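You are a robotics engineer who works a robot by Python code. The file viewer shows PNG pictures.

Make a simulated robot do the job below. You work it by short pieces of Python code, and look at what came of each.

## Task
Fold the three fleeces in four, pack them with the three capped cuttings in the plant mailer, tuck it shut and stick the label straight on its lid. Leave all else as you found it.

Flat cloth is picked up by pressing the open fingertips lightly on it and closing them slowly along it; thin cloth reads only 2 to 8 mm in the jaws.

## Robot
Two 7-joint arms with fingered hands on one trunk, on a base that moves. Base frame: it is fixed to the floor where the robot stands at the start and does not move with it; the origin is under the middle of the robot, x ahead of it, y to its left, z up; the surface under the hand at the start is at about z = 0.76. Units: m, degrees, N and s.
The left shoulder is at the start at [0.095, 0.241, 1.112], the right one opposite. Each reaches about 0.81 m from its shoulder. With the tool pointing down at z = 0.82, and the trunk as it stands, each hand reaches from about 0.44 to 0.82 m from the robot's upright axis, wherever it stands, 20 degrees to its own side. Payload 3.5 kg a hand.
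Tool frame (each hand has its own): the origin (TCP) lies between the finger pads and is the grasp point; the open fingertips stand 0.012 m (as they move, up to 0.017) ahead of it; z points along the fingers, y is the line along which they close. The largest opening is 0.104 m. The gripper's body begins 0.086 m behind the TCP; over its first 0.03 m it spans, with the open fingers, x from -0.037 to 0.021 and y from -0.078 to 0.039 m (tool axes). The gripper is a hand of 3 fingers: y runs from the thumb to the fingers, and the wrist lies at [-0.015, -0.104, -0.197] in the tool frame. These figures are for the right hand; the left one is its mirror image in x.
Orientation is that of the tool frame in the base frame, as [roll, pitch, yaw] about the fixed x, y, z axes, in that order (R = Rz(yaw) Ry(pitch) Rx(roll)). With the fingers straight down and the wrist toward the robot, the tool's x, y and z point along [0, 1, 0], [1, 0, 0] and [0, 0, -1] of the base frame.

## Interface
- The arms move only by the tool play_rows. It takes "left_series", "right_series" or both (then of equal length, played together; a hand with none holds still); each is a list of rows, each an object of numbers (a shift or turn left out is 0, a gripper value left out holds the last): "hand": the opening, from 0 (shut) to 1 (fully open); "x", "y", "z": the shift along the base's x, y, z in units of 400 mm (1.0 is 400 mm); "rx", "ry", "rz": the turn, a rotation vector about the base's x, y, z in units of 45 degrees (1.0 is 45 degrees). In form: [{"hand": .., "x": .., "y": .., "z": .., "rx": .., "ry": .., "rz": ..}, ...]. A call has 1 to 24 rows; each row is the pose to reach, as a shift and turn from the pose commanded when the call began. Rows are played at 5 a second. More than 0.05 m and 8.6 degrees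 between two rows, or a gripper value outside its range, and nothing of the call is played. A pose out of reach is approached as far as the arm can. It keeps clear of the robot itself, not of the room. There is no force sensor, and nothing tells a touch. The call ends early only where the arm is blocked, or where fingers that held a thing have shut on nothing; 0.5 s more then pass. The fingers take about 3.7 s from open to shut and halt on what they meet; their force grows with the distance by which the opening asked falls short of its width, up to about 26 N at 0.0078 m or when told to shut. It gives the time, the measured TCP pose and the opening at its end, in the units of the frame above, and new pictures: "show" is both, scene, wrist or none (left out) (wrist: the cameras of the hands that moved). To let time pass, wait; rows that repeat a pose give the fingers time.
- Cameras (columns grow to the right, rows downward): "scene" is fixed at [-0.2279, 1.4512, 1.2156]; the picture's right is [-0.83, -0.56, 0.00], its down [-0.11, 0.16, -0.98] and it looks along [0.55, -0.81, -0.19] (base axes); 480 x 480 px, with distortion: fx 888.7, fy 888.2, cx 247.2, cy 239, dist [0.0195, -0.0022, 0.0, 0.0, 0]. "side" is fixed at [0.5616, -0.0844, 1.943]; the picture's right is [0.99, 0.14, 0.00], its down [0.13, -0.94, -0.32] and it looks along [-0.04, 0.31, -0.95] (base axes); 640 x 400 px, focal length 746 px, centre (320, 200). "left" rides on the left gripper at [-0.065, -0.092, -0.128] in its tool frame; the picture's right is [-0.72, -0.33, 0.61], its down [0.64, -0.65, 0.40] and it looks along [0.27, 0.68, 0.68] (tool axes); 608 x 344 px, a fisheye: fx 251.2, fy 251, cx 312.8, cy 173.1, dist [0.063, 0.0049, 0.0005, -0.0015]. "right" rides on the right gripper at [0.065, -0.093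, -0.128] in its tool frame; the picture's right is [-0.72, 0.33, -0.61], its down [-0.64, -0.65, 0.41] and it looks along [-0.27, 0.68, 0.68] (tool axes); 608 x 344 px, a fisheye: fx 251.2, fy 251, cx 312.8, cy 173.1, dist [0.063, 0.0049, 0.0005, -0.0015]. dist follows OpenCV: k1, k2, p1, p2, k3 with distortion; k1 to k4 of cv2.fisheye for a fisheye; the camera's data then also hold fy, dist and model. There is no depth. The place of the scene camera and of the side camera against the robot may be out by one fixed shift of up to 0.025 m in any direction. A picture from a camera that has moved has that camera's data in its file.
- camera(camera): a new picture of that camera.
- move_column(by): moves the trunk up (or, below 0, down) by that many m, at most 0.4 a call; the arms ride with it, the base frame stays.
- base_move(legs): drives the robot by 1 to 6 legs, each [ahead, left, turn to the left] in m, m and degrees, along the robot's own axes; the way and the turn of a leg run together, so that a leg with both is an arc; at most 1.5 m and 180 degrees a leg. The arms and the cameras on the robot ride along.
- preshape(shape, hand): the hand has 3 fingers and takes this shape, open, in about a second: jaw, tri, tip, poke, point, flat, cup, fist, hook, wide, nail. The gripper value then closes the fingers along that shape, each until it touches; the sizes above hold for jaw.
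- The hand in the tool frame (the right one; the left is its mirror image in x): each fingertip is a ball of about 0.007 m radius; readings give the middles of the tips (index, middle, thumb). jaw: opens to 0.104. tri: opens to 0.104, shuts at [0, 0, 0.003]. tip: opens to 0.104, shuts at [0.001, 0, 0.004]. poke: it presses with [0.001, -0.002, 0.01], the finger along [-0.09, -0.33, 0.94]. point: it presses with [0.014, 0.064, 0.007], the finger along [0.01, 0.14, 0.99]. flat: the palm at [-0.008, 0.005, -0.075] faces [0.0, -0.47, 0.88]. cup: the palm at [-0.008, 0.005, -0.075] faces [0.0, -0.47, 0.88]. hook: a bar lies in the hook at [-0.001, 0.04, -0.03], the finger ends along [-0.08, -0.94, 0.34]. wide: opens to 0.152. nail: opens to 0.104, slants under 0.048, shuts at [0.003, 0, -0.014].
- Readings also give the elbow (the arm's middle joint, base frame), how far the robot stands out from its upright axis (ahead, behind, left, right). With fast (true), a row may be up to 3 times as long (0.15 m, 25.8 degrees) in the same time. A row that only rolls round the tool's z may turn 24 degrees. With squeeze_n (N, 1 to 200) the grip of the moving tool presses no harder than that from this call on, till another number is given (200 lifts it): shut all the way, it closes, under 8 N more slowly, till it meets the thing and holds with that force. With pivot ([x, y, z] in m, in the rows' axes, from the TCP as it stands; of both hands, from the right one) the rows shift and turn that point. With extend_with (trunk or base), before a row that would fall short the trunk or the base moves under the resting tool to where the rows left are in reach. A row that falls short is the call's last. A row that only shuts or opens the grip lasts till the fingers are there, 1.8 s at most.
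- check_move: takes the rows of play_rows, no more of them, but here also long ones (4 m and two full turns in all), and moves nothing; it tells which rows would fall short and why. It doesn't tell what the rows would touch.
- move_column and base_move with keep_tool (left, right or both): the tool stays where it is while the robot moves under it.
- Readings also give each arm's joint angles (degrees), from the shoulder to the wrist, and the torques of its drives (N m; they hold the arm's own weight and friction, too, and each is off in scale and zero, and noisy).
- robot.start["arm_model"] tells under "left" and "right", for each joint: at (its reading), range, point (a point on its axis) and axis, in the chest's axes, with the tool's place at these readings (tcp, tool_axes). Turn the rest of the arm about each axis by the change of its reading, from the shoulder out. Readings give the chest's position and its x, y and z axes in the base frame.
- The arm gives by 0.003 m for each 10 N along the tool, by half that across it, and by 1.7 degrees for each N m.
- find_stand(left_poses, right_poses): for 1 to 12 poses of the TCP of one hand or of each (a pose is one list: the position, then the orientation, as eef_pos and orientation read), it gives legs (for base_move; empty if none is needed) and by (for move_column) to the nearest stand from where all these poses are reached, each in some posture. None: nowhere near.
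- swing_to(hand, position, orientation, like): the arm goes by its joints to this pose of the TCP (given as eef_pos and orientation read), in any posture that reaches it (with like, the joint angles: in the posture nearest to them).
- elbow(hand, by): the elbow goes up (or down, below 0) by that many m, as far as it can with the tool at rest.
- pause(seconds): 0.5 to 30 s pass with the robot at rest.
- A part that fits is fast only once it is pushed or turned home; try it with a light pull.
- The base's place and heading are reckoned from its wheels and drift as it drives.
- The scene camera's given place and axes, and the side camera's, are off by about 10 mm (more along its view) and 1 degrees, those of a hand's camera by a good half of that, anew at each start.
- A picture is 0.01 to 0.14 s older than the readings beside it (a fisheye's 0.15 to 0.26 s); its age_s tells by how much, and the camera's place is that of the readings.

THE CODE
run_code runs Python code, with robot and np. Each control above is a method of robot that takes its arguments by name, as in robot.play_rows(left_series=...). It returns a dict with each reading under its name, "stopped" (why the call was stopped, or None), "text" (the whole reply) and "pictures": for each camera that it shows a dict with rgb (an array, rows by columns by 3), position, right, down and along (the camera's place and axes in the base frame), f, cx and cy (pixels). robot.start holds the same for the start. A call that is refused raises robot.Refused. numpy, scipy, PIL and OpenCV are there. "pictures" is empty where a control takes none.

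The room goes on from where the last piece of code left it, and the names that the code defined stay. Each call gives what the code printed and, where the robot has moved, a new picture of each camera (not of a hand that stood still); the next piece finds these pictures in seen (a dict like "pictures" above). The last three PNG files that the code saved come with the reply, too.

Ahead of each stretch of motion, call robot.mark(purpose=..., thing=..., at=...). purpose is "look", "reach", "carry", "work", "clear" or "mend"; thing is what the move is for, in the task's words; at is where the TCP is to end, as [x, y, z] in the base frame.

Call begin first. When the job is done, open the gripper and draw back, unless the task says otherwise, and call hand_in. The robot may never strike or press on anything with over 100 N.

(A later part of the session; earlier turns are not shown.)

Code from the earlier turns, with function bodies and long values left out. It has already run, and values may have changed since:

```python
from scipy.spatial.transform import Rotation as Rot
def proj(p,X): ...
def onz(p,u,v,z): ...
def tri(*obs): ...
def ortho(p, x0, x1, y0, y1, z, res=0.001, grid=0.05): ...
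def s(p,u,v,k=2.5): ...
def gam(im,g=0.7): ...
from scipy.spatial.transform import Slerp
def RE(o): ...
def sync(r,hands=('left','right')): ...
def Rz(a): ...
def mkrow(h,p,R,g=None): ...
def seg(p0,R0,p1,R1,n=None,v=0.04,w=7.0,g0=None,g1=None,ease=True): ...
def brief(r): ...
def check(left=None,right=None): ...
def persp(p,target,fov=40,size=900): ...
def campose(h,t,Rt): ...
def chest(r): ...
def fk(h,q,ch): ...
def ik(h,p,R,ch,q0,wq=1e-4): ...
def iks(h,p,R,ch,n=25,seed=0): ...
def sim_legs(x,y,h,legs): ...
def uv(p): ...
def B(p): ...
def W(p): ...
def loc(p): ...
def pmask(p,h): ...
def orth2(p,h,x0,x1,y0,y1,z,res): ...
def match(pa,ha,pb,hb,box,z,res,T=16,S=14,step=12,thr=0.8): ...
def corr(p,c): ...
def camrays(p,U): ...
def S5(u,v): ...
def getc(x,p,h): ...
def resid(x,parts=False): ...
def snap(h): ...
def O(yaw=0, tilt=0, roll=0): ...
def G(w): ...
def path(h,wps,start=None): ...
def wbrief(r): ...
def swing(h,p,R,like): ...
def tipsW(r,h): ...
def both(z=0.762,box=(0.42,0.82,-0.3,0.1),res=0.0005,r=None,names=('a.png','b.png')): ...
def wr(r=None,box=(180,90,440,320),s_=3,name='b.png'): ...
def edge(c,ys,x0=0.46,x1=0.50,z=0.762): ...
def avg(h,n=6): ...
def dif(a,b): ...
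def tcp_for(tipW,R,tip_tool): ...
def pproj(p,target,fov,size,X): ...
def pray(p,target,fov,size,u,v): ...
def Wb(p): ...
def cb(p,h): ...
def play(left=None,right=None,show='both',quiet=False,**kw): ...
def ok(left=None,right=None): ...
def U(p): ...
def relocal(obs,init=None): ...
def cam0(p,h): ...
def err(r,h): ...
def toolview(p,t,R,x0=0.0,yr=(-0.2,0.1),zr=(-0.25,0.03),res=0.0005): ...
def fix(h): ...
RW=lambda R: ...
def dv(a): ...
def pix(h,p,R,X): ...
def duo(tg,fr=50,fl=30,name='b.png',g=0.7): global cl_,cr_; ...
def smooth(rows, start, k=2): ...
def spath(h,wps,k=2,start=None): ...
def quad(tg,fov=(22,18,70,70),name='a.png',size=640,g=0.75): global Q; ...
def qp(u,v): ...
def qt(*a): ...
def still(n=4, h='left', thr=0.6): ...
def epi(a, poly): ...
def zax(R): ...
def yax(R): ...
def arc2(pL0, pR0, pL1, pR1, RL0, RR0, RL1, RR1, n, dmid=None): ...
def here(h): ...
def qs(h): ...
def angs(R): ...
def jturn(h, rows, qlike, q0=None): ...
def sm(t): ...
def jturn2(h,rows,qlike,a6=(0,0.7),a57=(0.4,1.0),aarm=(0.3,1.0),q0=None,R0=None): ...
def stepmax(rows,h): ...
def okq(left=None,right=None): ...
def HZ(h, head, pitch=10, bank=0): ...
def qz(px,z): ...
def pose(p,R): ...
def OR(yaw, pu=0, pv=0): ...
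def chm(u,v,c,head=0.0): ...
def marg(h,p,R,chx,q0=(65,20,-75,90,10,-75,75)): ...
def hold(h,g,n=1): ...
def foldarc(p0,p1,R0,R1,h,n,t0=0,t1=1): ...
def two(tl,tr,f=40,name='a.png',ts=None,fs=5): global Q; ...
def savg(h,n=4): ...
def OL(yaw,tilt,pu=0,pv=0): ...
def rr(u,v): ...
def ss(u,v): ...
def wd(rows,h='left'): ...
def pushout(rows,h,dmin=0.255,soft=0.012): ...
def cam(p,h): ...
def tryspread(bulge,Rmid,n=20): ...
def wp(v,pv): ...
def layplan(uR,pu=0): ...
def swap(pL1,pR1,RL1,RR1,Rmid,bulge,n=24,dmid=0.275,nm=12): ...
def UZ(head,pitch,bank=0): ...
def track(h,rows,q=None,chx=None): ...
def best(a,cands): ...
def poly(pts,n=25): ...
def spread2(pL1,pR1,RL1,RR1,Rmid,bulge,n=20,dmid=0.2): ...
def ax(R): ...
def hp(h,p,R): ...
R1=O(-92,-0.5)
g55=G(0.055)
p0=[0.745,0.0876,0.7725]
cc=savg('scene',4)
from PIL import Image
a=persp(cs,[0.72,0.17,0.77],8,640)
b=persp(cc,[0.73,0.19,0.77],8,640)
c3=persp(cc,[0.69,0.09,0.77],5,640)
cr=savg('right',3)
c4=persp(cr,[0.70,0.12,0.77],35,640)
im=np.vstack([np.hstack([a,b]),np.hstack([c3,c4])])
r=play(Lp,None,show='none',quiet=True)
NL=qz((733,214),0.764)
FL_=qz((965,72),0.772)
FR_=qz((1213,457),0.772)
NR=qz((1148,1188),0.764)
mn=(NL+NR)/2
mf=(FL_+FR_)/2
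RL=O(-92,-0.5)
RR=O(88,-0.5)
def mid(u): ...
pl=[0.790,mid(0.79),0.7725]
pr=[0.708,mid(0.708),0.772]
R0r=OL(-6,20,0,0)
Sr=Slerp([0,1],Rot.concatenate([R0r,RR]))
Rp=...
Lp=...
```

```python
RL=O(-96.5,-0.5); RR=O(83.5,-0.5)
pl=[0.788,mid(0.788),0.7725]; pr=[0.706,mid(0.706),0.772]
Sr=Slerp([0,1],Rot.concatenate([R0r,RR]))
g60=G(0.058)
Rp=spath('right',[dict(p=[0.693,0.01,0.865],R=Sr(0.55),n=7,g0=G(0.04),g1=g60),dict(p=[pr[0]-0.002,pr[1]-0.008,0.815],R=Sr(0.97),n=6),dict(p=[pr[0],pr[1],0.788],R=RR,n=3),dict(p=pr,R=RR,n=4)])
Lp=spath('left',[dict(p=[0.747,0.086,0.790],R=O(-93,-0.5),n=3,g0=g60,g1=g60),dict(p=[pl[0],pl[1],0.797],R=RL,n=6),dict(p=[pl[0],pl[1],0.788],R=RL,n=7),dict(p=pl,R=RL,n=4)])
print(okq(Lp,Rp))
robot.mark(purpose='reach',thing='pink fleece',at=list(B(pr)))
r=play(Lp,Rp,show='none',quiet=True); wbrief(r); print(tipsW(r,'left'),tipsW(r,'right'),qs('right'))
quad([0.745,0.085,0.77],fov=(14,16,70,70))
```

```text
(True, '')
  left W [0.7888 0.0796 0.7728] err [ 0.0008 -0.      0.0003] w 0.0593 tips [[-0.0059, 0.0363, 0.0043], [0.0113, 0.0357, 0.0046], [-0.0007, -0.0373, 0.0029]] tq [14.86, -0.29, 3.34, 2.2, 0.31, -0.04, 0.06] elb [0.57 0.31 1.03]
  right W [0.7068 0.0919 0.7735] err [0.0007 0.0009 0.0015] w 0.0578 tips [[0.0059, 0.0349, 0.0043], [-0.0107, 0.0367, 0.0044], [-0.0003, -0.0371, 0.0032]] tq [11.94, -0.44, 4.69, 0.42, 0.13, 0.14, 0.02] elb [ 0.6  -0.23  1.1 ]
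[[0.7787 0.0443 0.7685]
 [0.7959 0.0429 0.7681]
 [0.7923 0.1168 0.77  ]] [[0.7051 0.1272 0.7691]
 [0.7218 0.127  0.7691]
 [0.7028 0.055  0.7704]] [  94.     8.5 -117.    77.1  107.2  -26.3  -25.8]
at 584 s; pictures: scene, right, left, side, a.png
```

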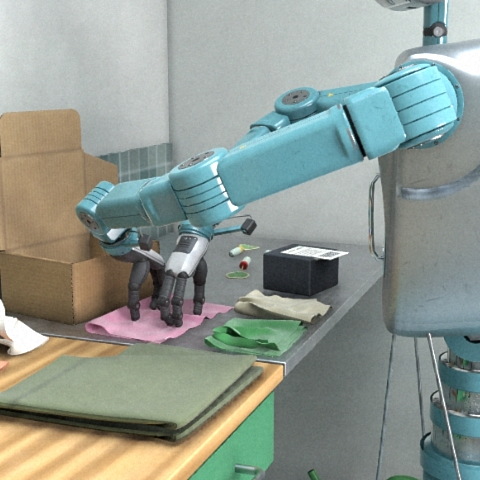

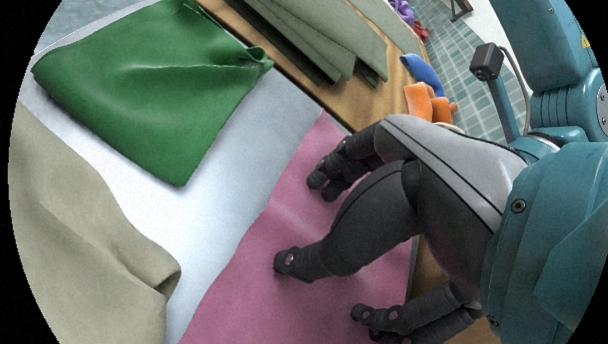

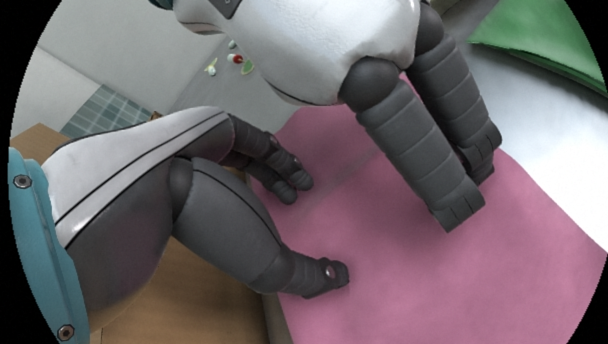

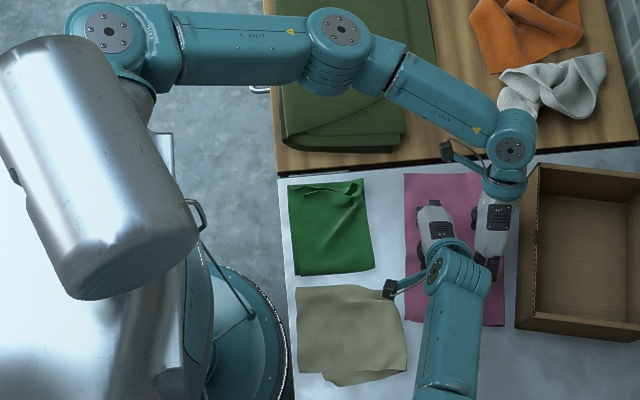

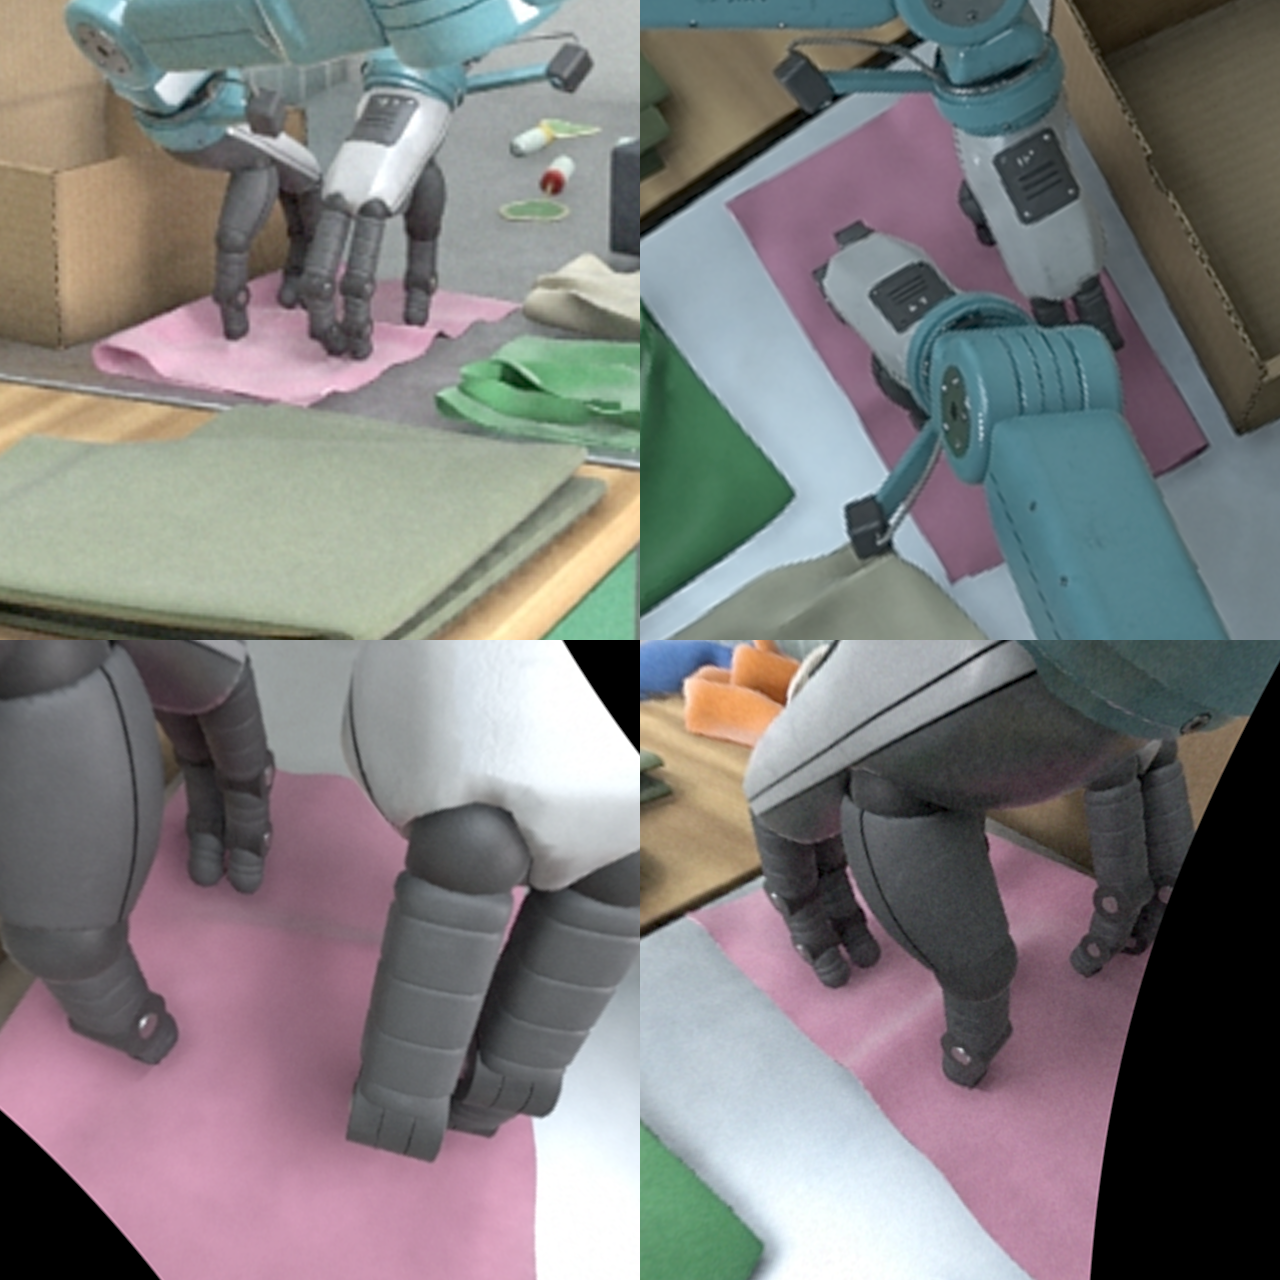

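```python
Lp=path('left',[dict(p=[pl[0],pl[1],0.772],R=RL,n=11,g0=g60,g1=G(0.018)),dict(p=pl,R=RL,n=3,g0=0.0,g1=0.0)])
Rp=path('right',[dict(p=[pr[0],pr[1],0.7715],R=RR,n=11,g0=g60,g1=G(0.018)),dict(p=pr,R=RR,n=3,g0=0.0,g1=0.0)])
robot.mark(purpose='work',thing='pink fleece',at=list(B(pr)))
r=play(Lp,Rp,show='none',quiet=True,squeeze_n=15); wbrief(r)
quad([0.745,0.085,0.77],fov=(14,16,70,70))
```

```text
left W [0.7885 0.0799 0.7726] err [0.0005 0.0002 0.0001] w 0.0124 tips [[-0.0061, 0.01, 0.0011], [0.0112, 0.0109, 0.0016], [-0.001, -0.0057, 0.0007]] tq [15.35, -0.42, 3.46, 1.99, 0.26, -0.22, -0.01] elb [0.57 0.31 1.03]
  right W [0.7069 0.0912 0.7728] err [0.0009 0.0003 0.0008] w 0.0131 tips [[0.0057, 0.0095, 0.0035], [-0.011, 0.0133, 0.0024], [0.0003, -0.0051, -0.0005]] tq [11.42, -1.2, 3.98, 0.7, 0.22, -0.05, 0.07] elb [ 0.6  -0.23  1.1 ]
at 589 s; pictures: scene, right, left, side, a.png
```

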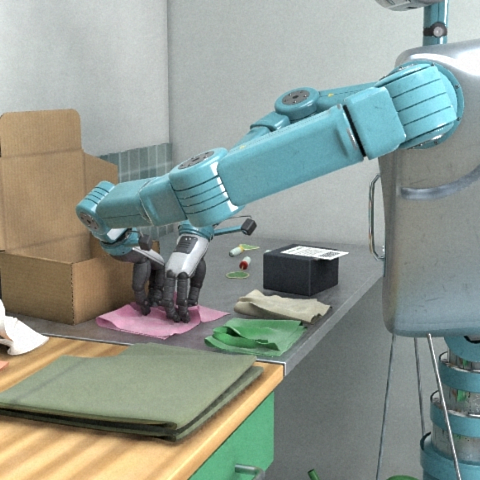

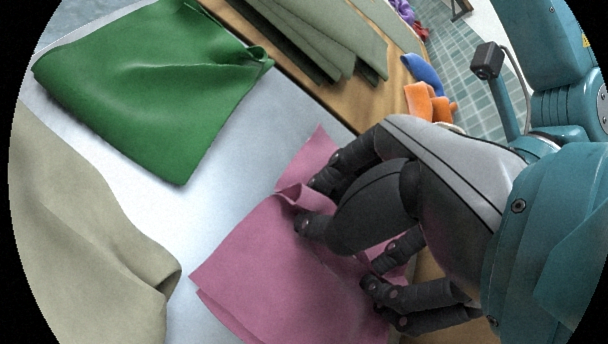

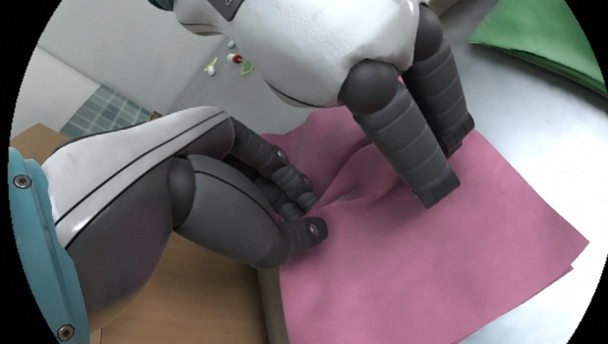

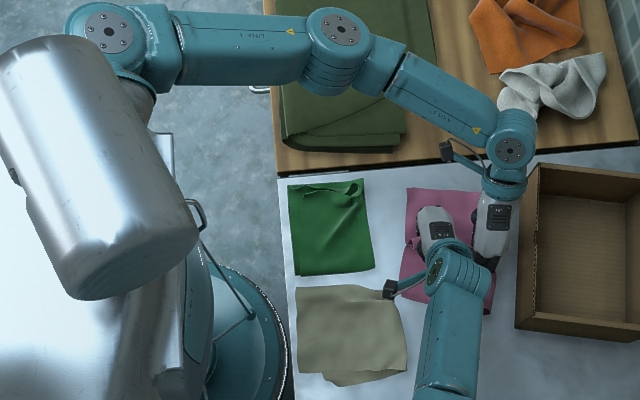

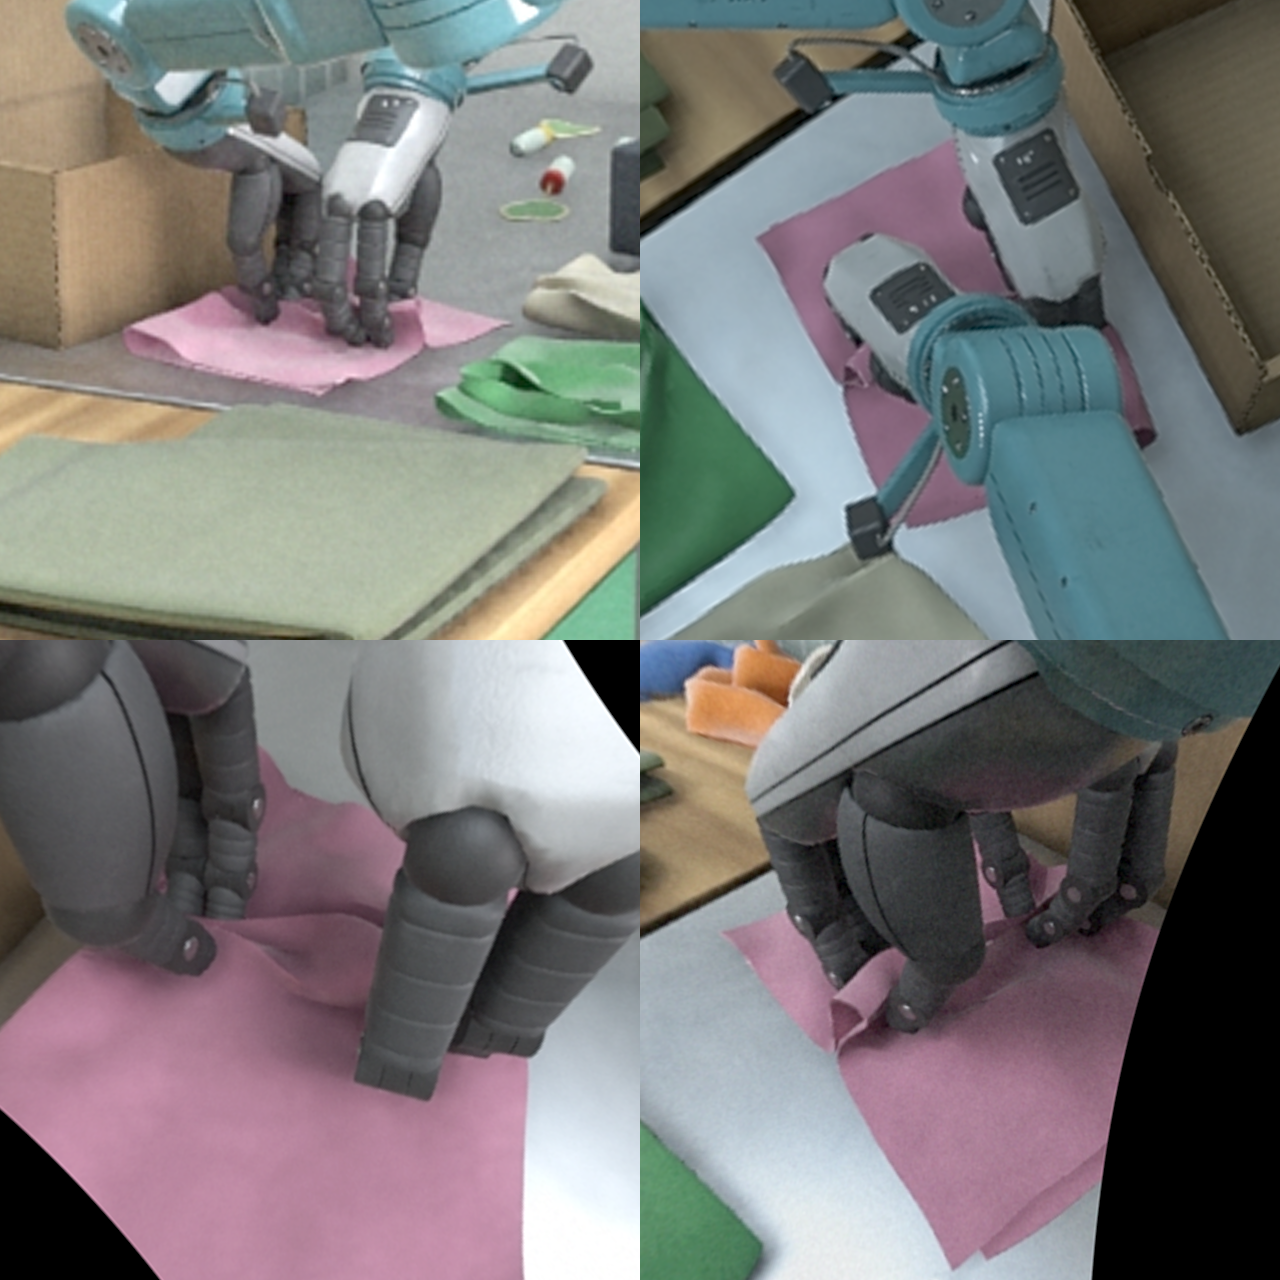

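```python
RL2=O(-92,0); RR2=O(88,0)
Lp=spath('left',[dict(p=[0.787,0.079,0.80],R=RL,n=4),dict(p=[0.785,0.070,0.86],R=O(-94,0),n=5),dict(p=[0.783,0.062,0.895],R=RL2,n=4)])
Rp=spath('right',[dict(p=[0.705,0.090,0.80],R=RR,n=4),dict(p=[0.7025,0.077,0.86],R=O(86,0),n=5),dict(p=[0.700,0.065,0.895],R=RR2,n=4)])
print(okq(Lp,Rp))
robot.mark(purpose='work',thing='pink fleece',at=list(B([0.70,0.065,0.895])))
r=play(Lp,Rp,show='none',quiet=True); wbrief(r)
quad([0.745,0.065,0.83],fov=(14,16,70,70))
```

```text
(True, '')
  left W [0.7838 0.062  0.894 ] err [ 0.0007  0.0002 -0.001 ] w 0.008 tips [[-0.0055, 0.0102, 0.0034], [0.0113, 0.0097, 0.003], [-0.001, -0.0059, 0.0007]] tq [16.71, 0.14, 5.36, 1.32, 0.39, -0.45, 0.01] elb [0.58 0.34 1.08]
  right W [0.7003 0.0648 0.8941] err [ 0.0003 -0.0001 -0.0009] w 0.0102 tips [[0.0059, 0.0108, 0.0036], [-0.0107, 0.0119, 0.0033], [0.0, -0.0049, 0.001]] tq [13.12, -0.2, 6.22, 0.38, 0.38, 0.33, 0.13] elb [ 0.6  -0.28  1.18]
at 593 s; pictures: scene, right, left, side, a.png
```

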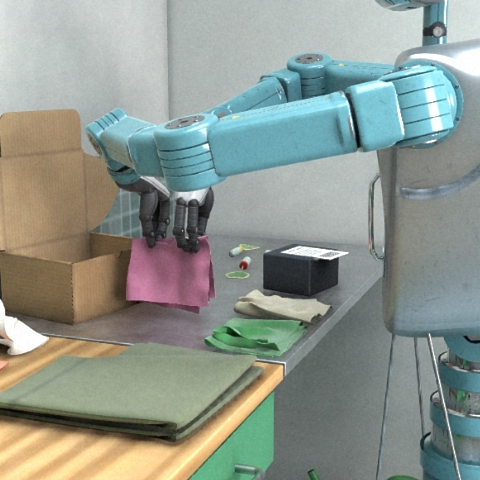

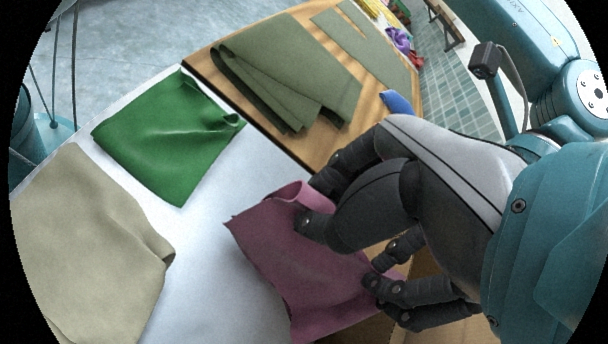

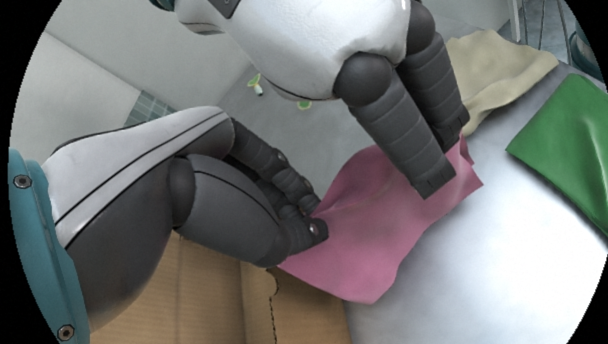

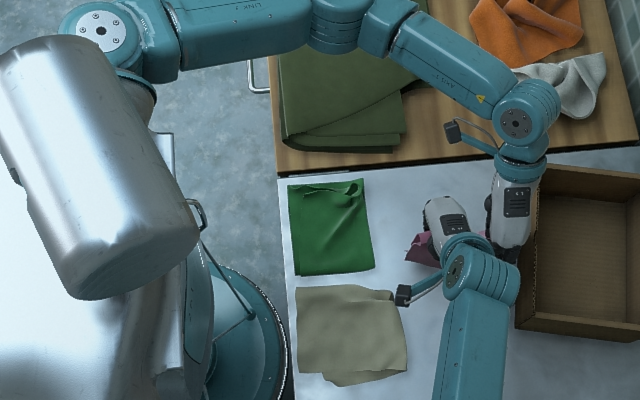

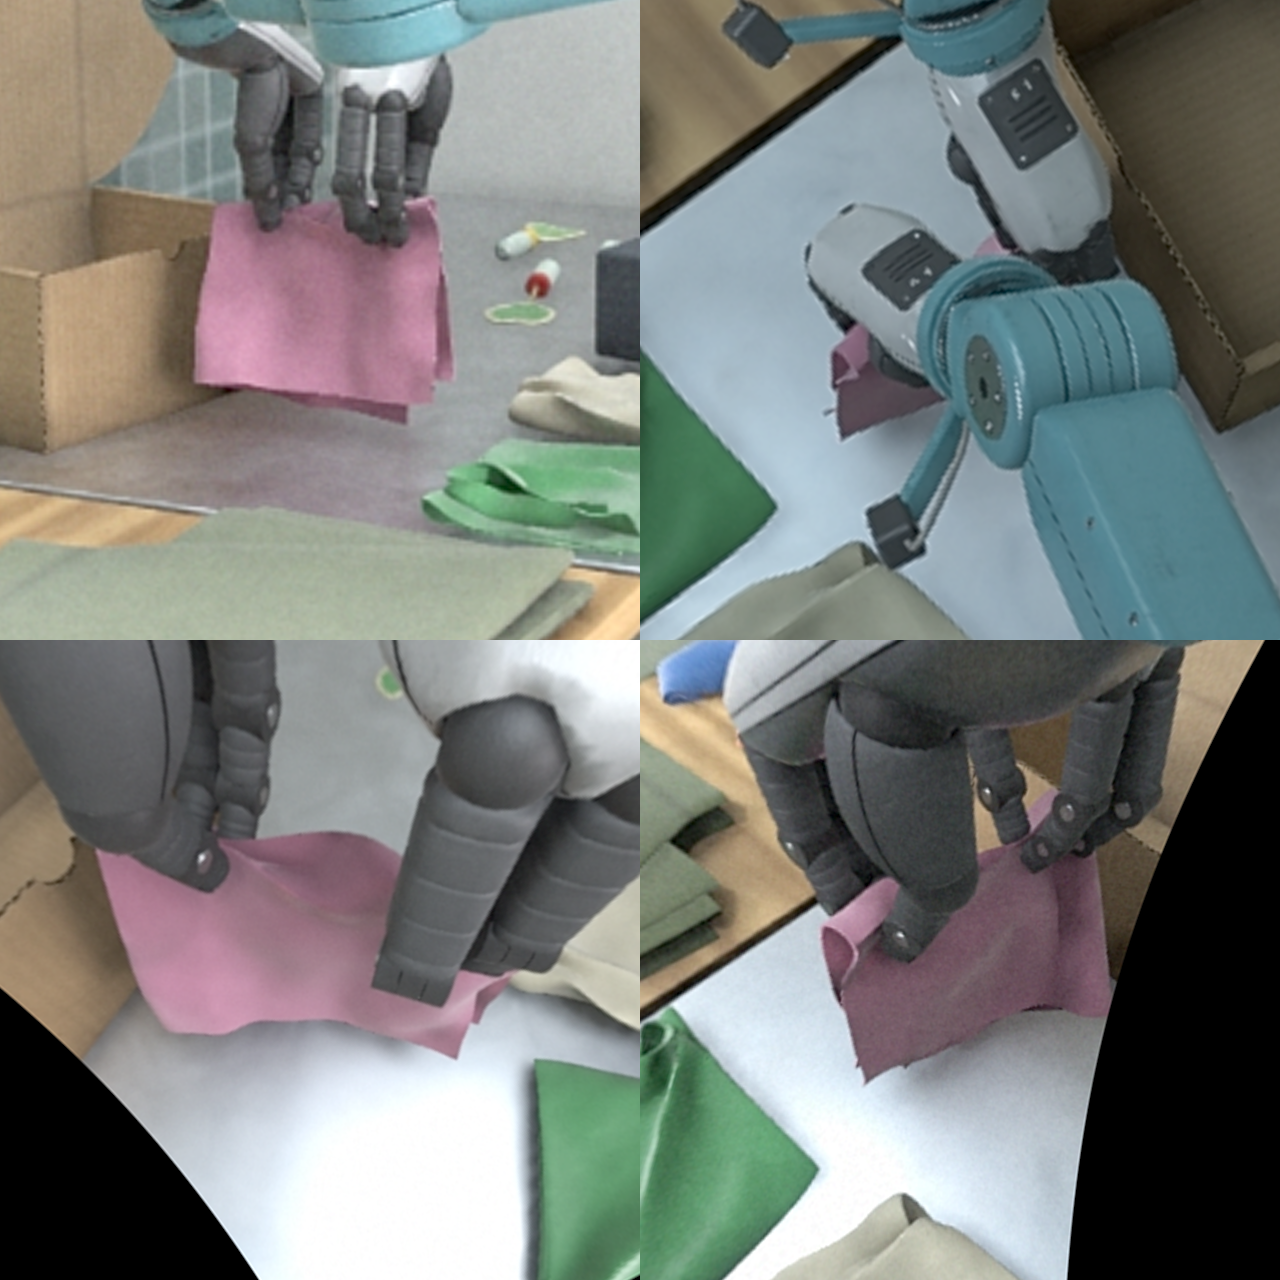

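```python
vs=[(0.078,0.874,3),(0.118,0.838,4),(0.158,0.803,4),(0.176,0.787,3)]
Lp=spath('left',[dict(p=[0.783,v,z],R=RL2,n=n) for v,z,n in vs])
Rp=spath('right',[dict(p=[0.700,v+0.003,z],R=RR2,n=n) for v,z,n in vs])
print(okq(Lp,Rp))
robot.mark(purpose='work',thing='pink fleece',at=list(B([0.70,0.179,0.787])))
r=play(Lp,Rp,show='none',quiet=True); wbrief(r)
quad([0.745,0.12,0.78],fov=(14,16,70,70))
```

```text
(True, '')
  left W [0.7832 0.1764 0.7864] err [ 0.0001  0.0004 -0.0006] w 0.008 tips [[-0.0055, 0.0102, 0.0034], [0.0113, 0.0097, 0.003], [-0.001, -0.0059, 0.0007]] tq [15.53, 0.5, 4.87, 1.46, 0.37, -0.25, -0.04] elb [0.55 0.39 1.04]
  right W [0.7    0.1786 0.7862] err [ 0.     -0.0004 -0.0008] w 0.0102 tips [[0.0059, 0.0108, 0.0036], [-0.0107, 0.0119, 0.0033], [0.0, -0.0049, 0.001]] tq [12.9, -1.69, 5.02, 1.51, 0.41, 0.36, 0.11] elb [ 0.59 -0.16  1.08]
at 597 s; pictures: scene, right, left, side, a.png
```

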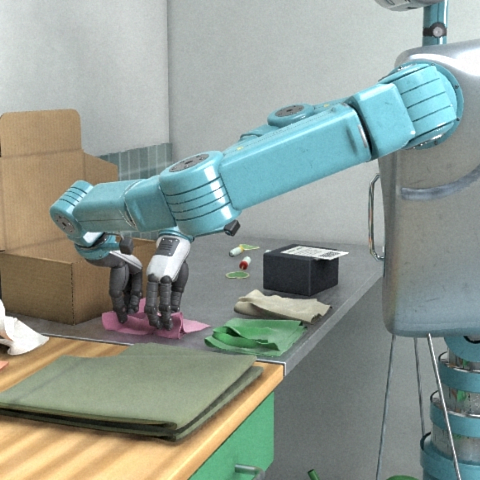

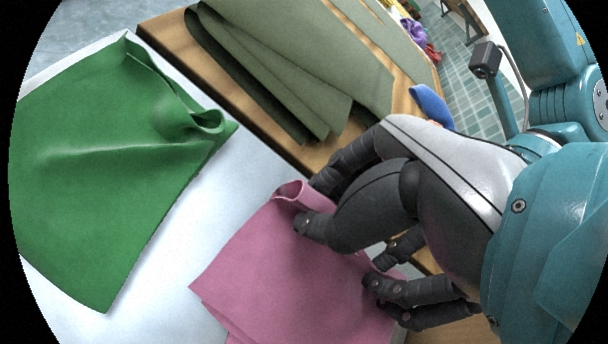

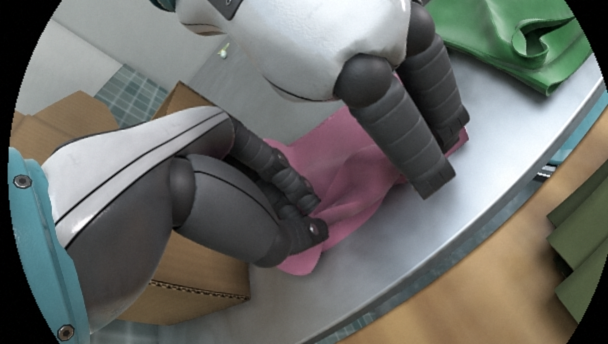

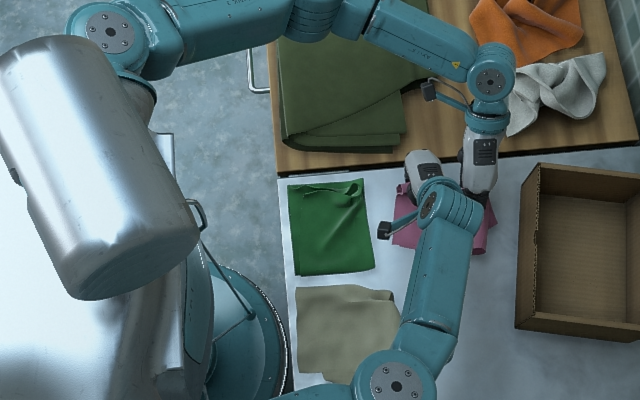

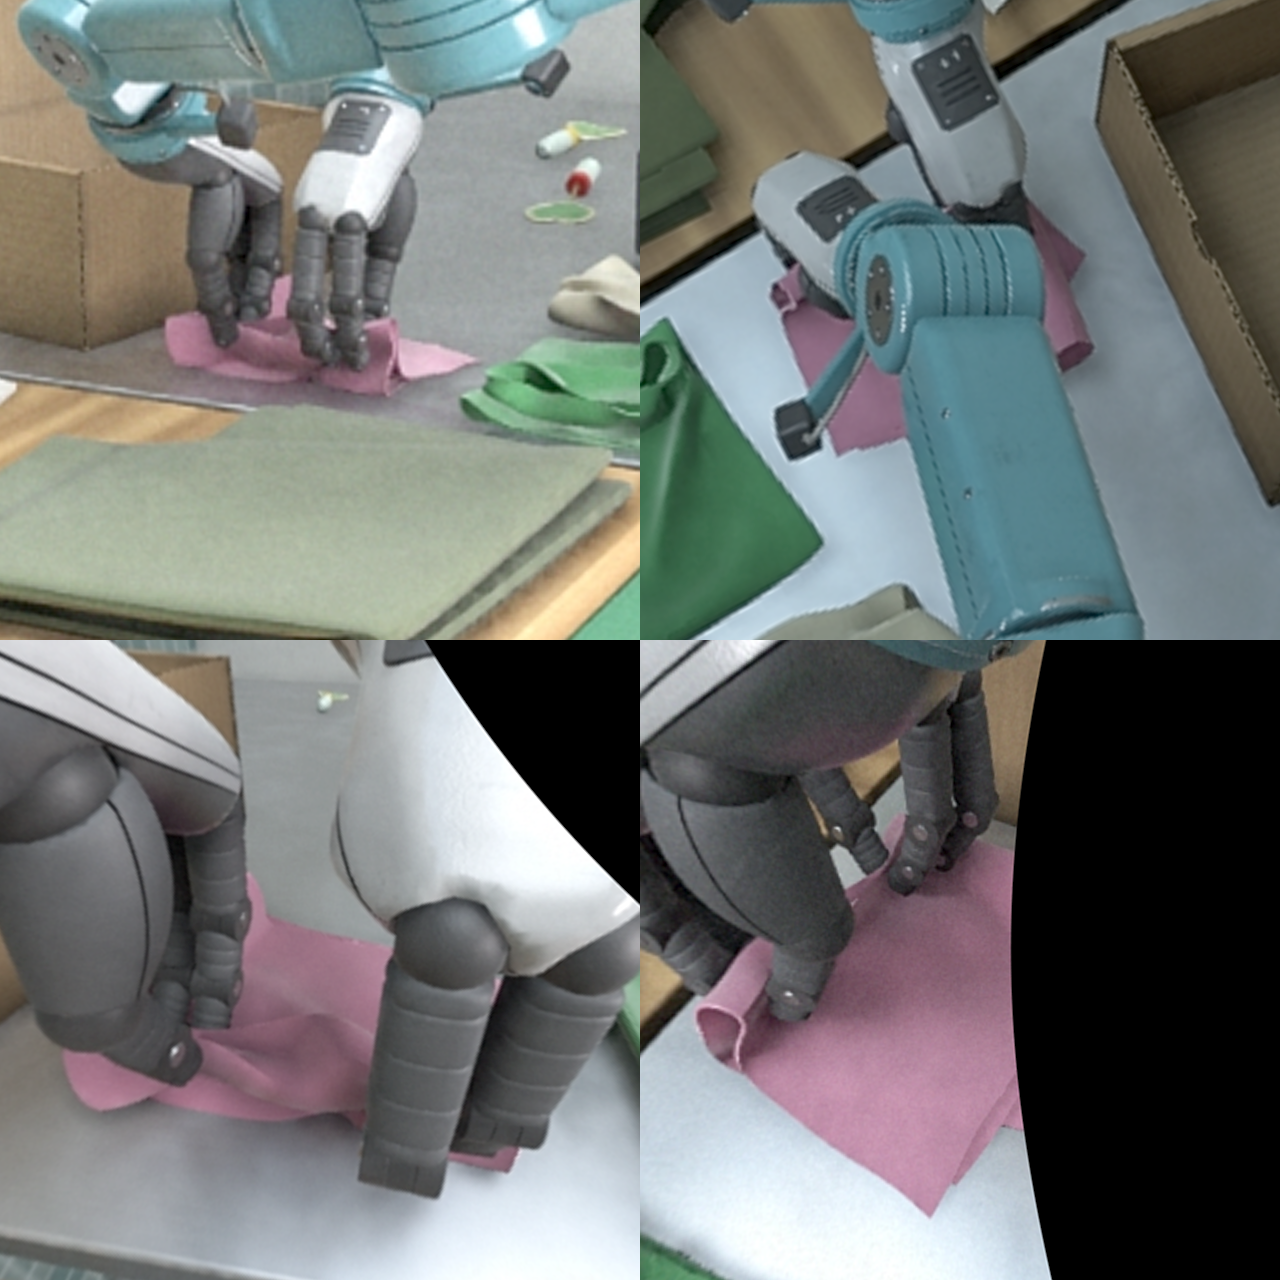

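```python
print(qz((1085,258),0.763),qz((1090,350),0.772),qz((836,456),0.765),qz((931,1217),0.765),qz((1018,1128),0.764))
cs=savg('side',4); cc=savg('scene',4); cl=savg('left',3); cr=savg('right',3)
a=persp(cs,[0.79,0.12,0.77],7,640); b=persp(cc,[0.745,0.17,0.775],8,640); c3=persp(cl,[0.76,0.16,0.77],60,640); c4=persp(cr,[0.69,0.11,0.77],70,640)
im=np.vstack([np.hstack([a,b]),np.hstack([c3,c4])])
Image.fromarray(gam(im,0.8).astype(np.uint8)).save('a.png')
```

```text
[0.8258 0.115  0.763 ] [0.7946 0.0679 0.772 ] [0.6497 0.0983 0.765 ] [0.656  0.0954 0.765 ] [0.6924 0.078  0.764 ]
at 597 s; pictures: a.png
```

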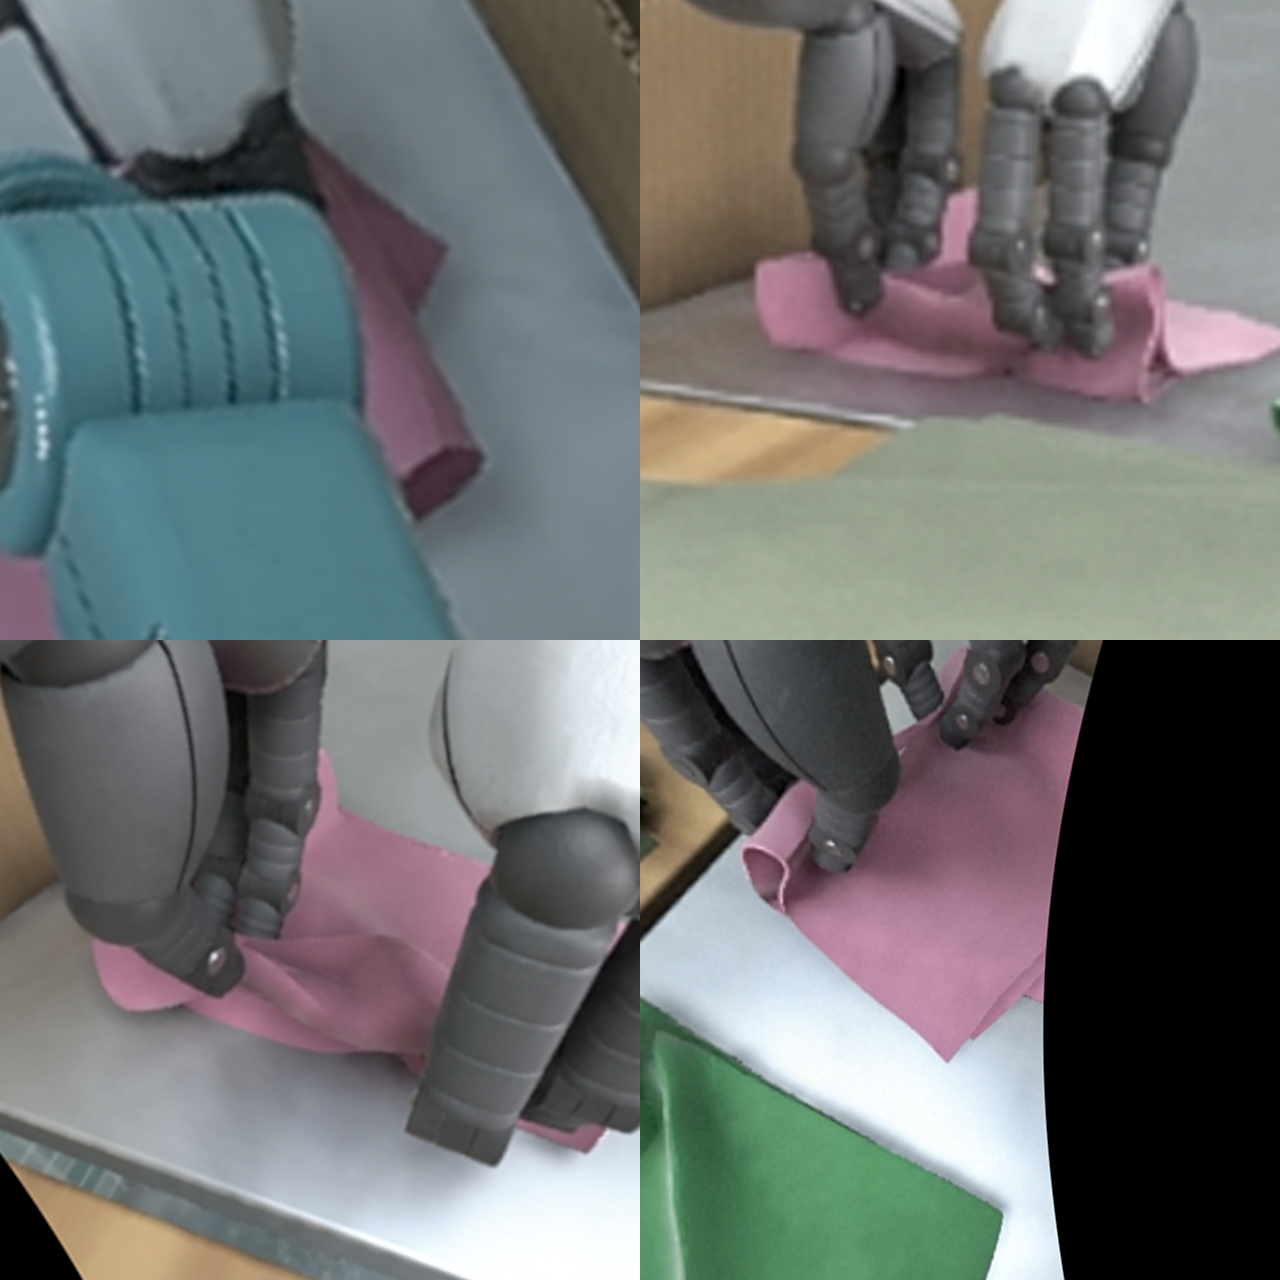

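```python
vs=[(0.150,0.835,3),(0.095,0.882,4),(0.045,0.888,3),(0.040,0.873,2),(0.075,0.864,3),(0.110,0.850,3),(0.142,0.826,2),(0.164,0.803,2),(0.177,0.786,2)]
Lp=spath('left',[dict(p=[0.785,v,z],R=RL2,n=n) for v,z,n in vs])
Rp=spath('right',[dict(p=[0.699,v+0.003,z],R=RR2,n=n) for v,z,n in vs])
print(okq(Lp,Rp),len(Lp))
robot.mark(purpose='mend',thing='pink fleece',at=list(B([0.70,0.18,0.786])))
r=play(Lp,Rp,show='none',quiet=True); wbrief(r)
quad([0.745,0.12,0.78],fov=(12,14,70,70))
```

```text
(True, '') 24
  left W [0.7849 0.1769 0.7848] err [-0.0001 -0.0001 -0.0012] w 0.008 tips [[-0.0048, 0.0086, 0.0025], [0.0113, 0.0097, 0.003], [-0.001, -0.0059, 0.0007]] tq [16.89, 1.46, 5.01, 1.83, 0.27, -0.59, -0.01] elb [0.55 0.39 1.04]
  right W [0.6994 0.18   0.7851] err [ 0.0004  0.0001 -0.0009] w 0.0091 tips [[0.0058, 0.0107, 0.003], [-0.0107, 0.0119, 0.0033], [0.0, -0.0049, 0.001]] tq [11.96, -3.18, 5.11, 2.49, 0.64, 0.21, 0.17] elb [ 0.59 -0.16  1.06]
at 603 s; pictures: scene, side, a.png
```

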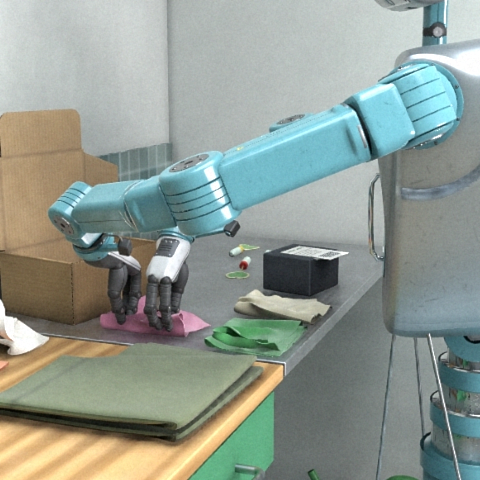

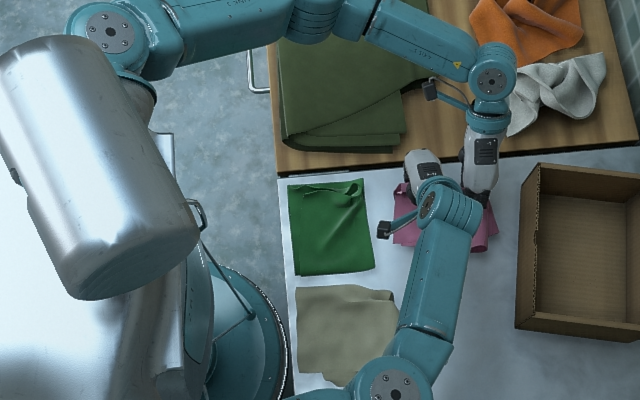

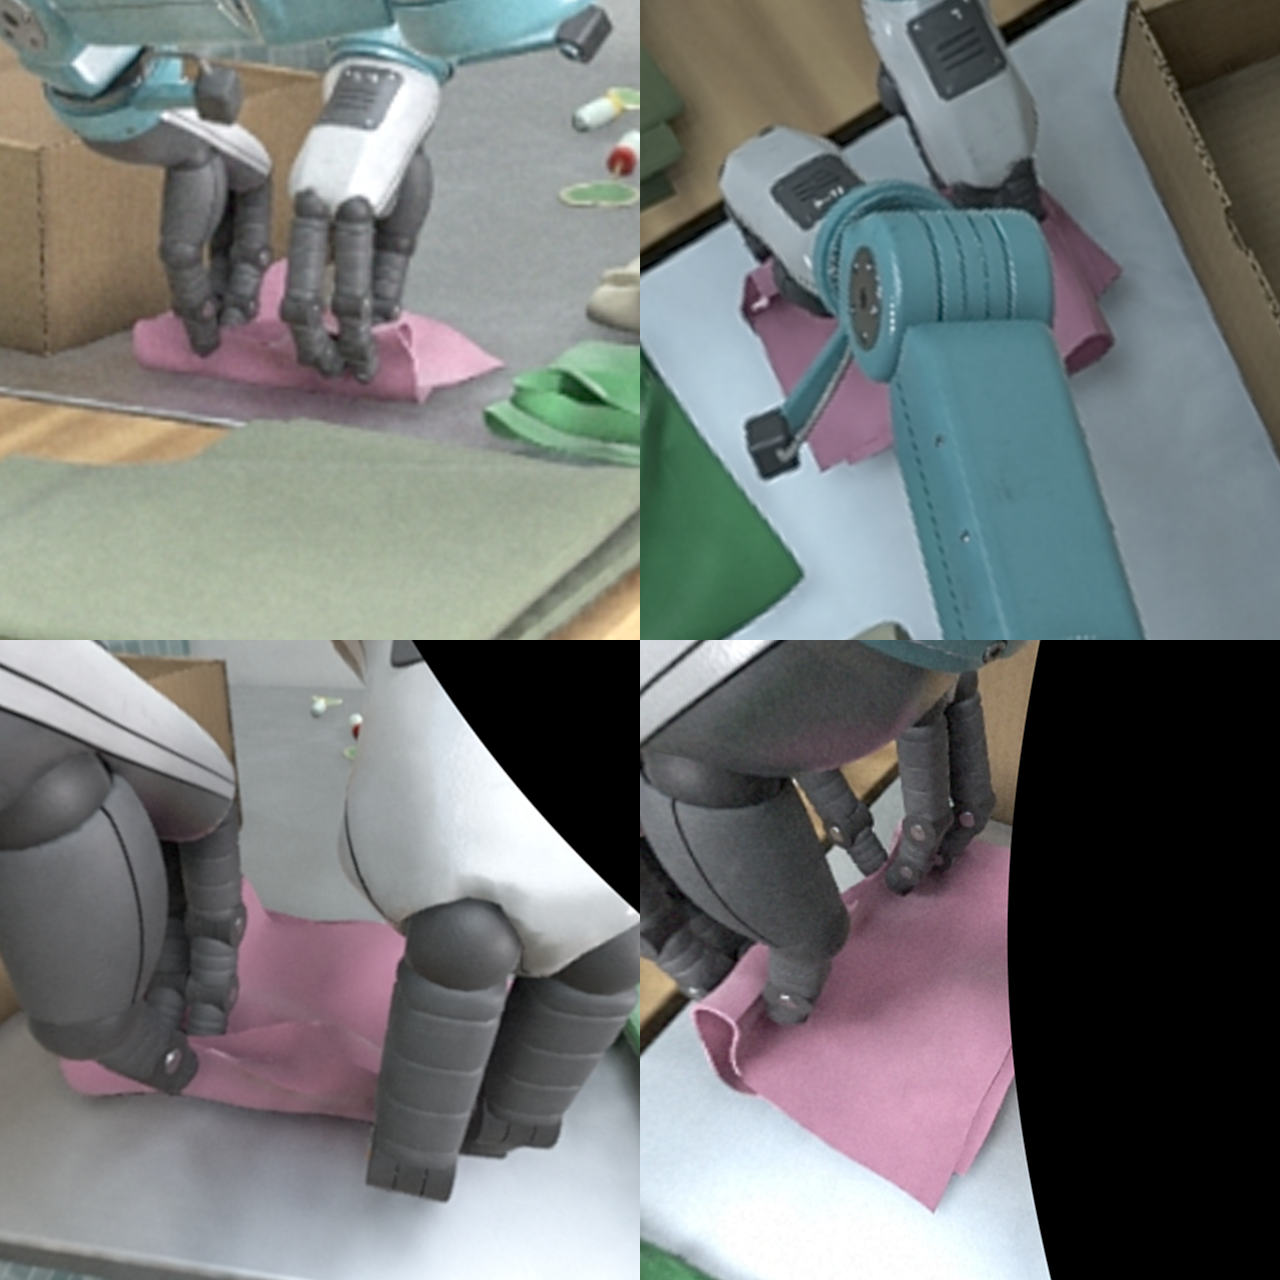

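```python
print(qz((1122,270),0.763),qz((1112,340),0.772),qz((822,471),0.765))
g3=G(0.032)
Lp=path('left',[dict(p=[0.785,0.180,0.786],R=RL2,n=4,g0=G(0.01),g1=g3),dict(p=[0.785,0.188,0.815],R=RL2,n=3)])
Lp+=spath('left',[dict(p=[0.783,0.195,0.85],R=RL2,n=3,g0=g3,g1=G(0.045)),dict(p=[0.765,0.20,0.855],R=O(-92,0),n=5,g0=G(0.045),g1=G(0.06))],start=Lp[-1]) if False else path('left',[dict(p=[0.785,0.195,0.85],R=RL2,n=3,g0=g3,g1=G(0.045)),dict(p=[0.775,0.20,0.855],R=RL2,n=7,g0=G(0.045),g1=G(0.06))],start=None)[:0]
Lp=spath('left',[dict(p=[0.785,0.179,0.786],R=RL2,n=4,g0=G(0.01),g1=g3),dict(p=[0.785,0.186,0.812],R=RL2,n=3,g0=g3,g1=g3),dict(p=[0.785,0.195,0.845],R=RL2,n=3,g0=g3,g1=G(0.045)),dict(p=[0.775,0.20,0.850],R=RL2,n=7,g0=G(0.045),g1=G(0.06))],k=1)
Rp=spath('right',[dict(p=[0.699,0.182,0.786],R=RR2,n=4,g0=G(0.01),g1=g3),dict(p=[0.699,0.188,0.812],R=RR2,n=3,g0=g3,g1=g3),dict(p=[0.695,0.16,0.865],R=O(78,2),n=3,g0=g3,g1=g3),dict(p=[0.72,0.0,0.925],R=O(28,8),n=7,g0=g3,g1=g3)],k=1)
print(okq(Lp,Rp),stepmax(Rp,'right'))
for x,y in list(zip(Lp,Rp))[::2]: print(np.round(W(x[0]),3),np.round(W(y[0]),3),hp('right',W(y[0]),y[1])['cam'],hp('left',W(x[0]),x[1])['cam'])
```

```text
[0.827  0.1012 0.763 ] [0.8    0.0729 0.772 ] [0.6525 0.0992 0.765 ]
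(True, '') (7.2, np.float64(0.025))
[0.785 0.178 0.786] [0.699 0.18  0.786] [0.631, 0.091, 0.914] [0.723, 0.272, 0.914]
[0.785 0.178 0.786] [0.699 0.181 0.786] [0.631, 0.092, 0.914] [0.723, 0.273, 0.914]
[0.785 0.181 0.795] [0.699 0.184 0.795] [0.631, 0.094, 0.923] [0.723, 0.276, 0.923]
[0.785 0.186 0.813] [0.699 0.185 0.814] [0.629, 0.096, 0.942] [0.723, 0.28, 0.941]
[0.785 0.192 0.834] [0.696 0.169 0.847] [0.618, 0.085, 0.973] [0.723, 0.286, 0.962]
[0.784 0.196 0.846] [0.699 0.137 0.874] [0.604, 0.066, 0.997] [0.722, 0.29, 0.974]
[0.781 0.197 0.847] [0.706 0.091 0.891] [0.594, 0.043, 1.01] [0.719, 0.291, 0.975]
[0.778 0.199 0.849] [0.713 0.046 0.908] [0.59, 0.024, 1.024] [0.716, 0.293, 0.977]
[0.775 0.2   0.85 ] [ 0.72  -0.     0.925] [0.593, 0.006, 1.039] [0.713, 0.294, 0.978]
at 607 s; pictures: scene, side
```

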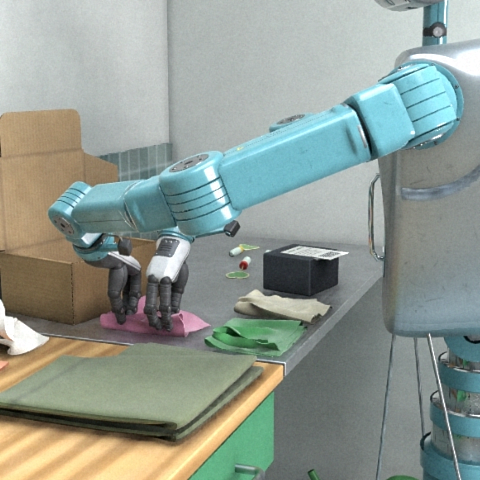

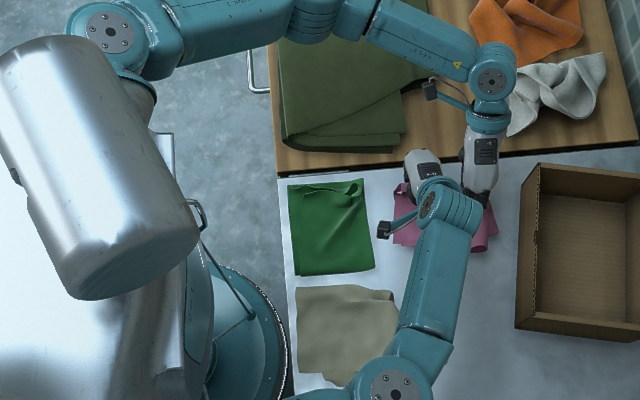

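```python
Rp=spath('right',[dict(p=[0.699,0.182,0.786],R=RR2,n=4,g0=G(0.01),g1=g3),dict(p=[0.698,0.188,0.812],R=RR2,n=3,g0=g3,g1=g3),dict(p=[0.688,0.155,0.865],R=O(78,2),n=3,g0=g3,g1=g3),dict(p=[0.725,-0.02,0.925],R=O(28,8),n=7,g0=g3,g1=g3)],k=1)
robot.mark(purpose='clear',thing='pink fleece',at=list(B([0.725,-0.02,0.925])))
r=play(Lp,Rp,show='none',quiet=True); wbrief(r)
quad([0.745,0.13,0.77],fov=(12,14,70,60))
```

```text
left W [0.7762 0.2001 0.8493] err [ 0.0011  0.0004 -0.0007] w 0.0606 tips [[-0.0057, 0.0374, 0.0035], [0.0115, 0.0367, 0.0044], [0.0001, -0.038, 0.0031]] tq [14.89, 0.54, 5.24, 1.48, 0.6, -0.15, 0.0] elb [0.54 0.42 1.06]
  right W [ 0.7256 -0.0205  0.9245] err [ 0.0007 -0.0003 -0.0005] w 0.0301 tips [[0.0059, 0.0229, 0.0042], [-0.0107, 0.0225, 0.004], [-0.0005, -0.0243, 0.0035]] tq [11.55, -0.57, 5.96, 1.17, -0.3, 0.12, -0.01] elb [ 0.56 -0.37  1.1 ]
at 613 s; pictures: scene, right, left, side, a.png
```

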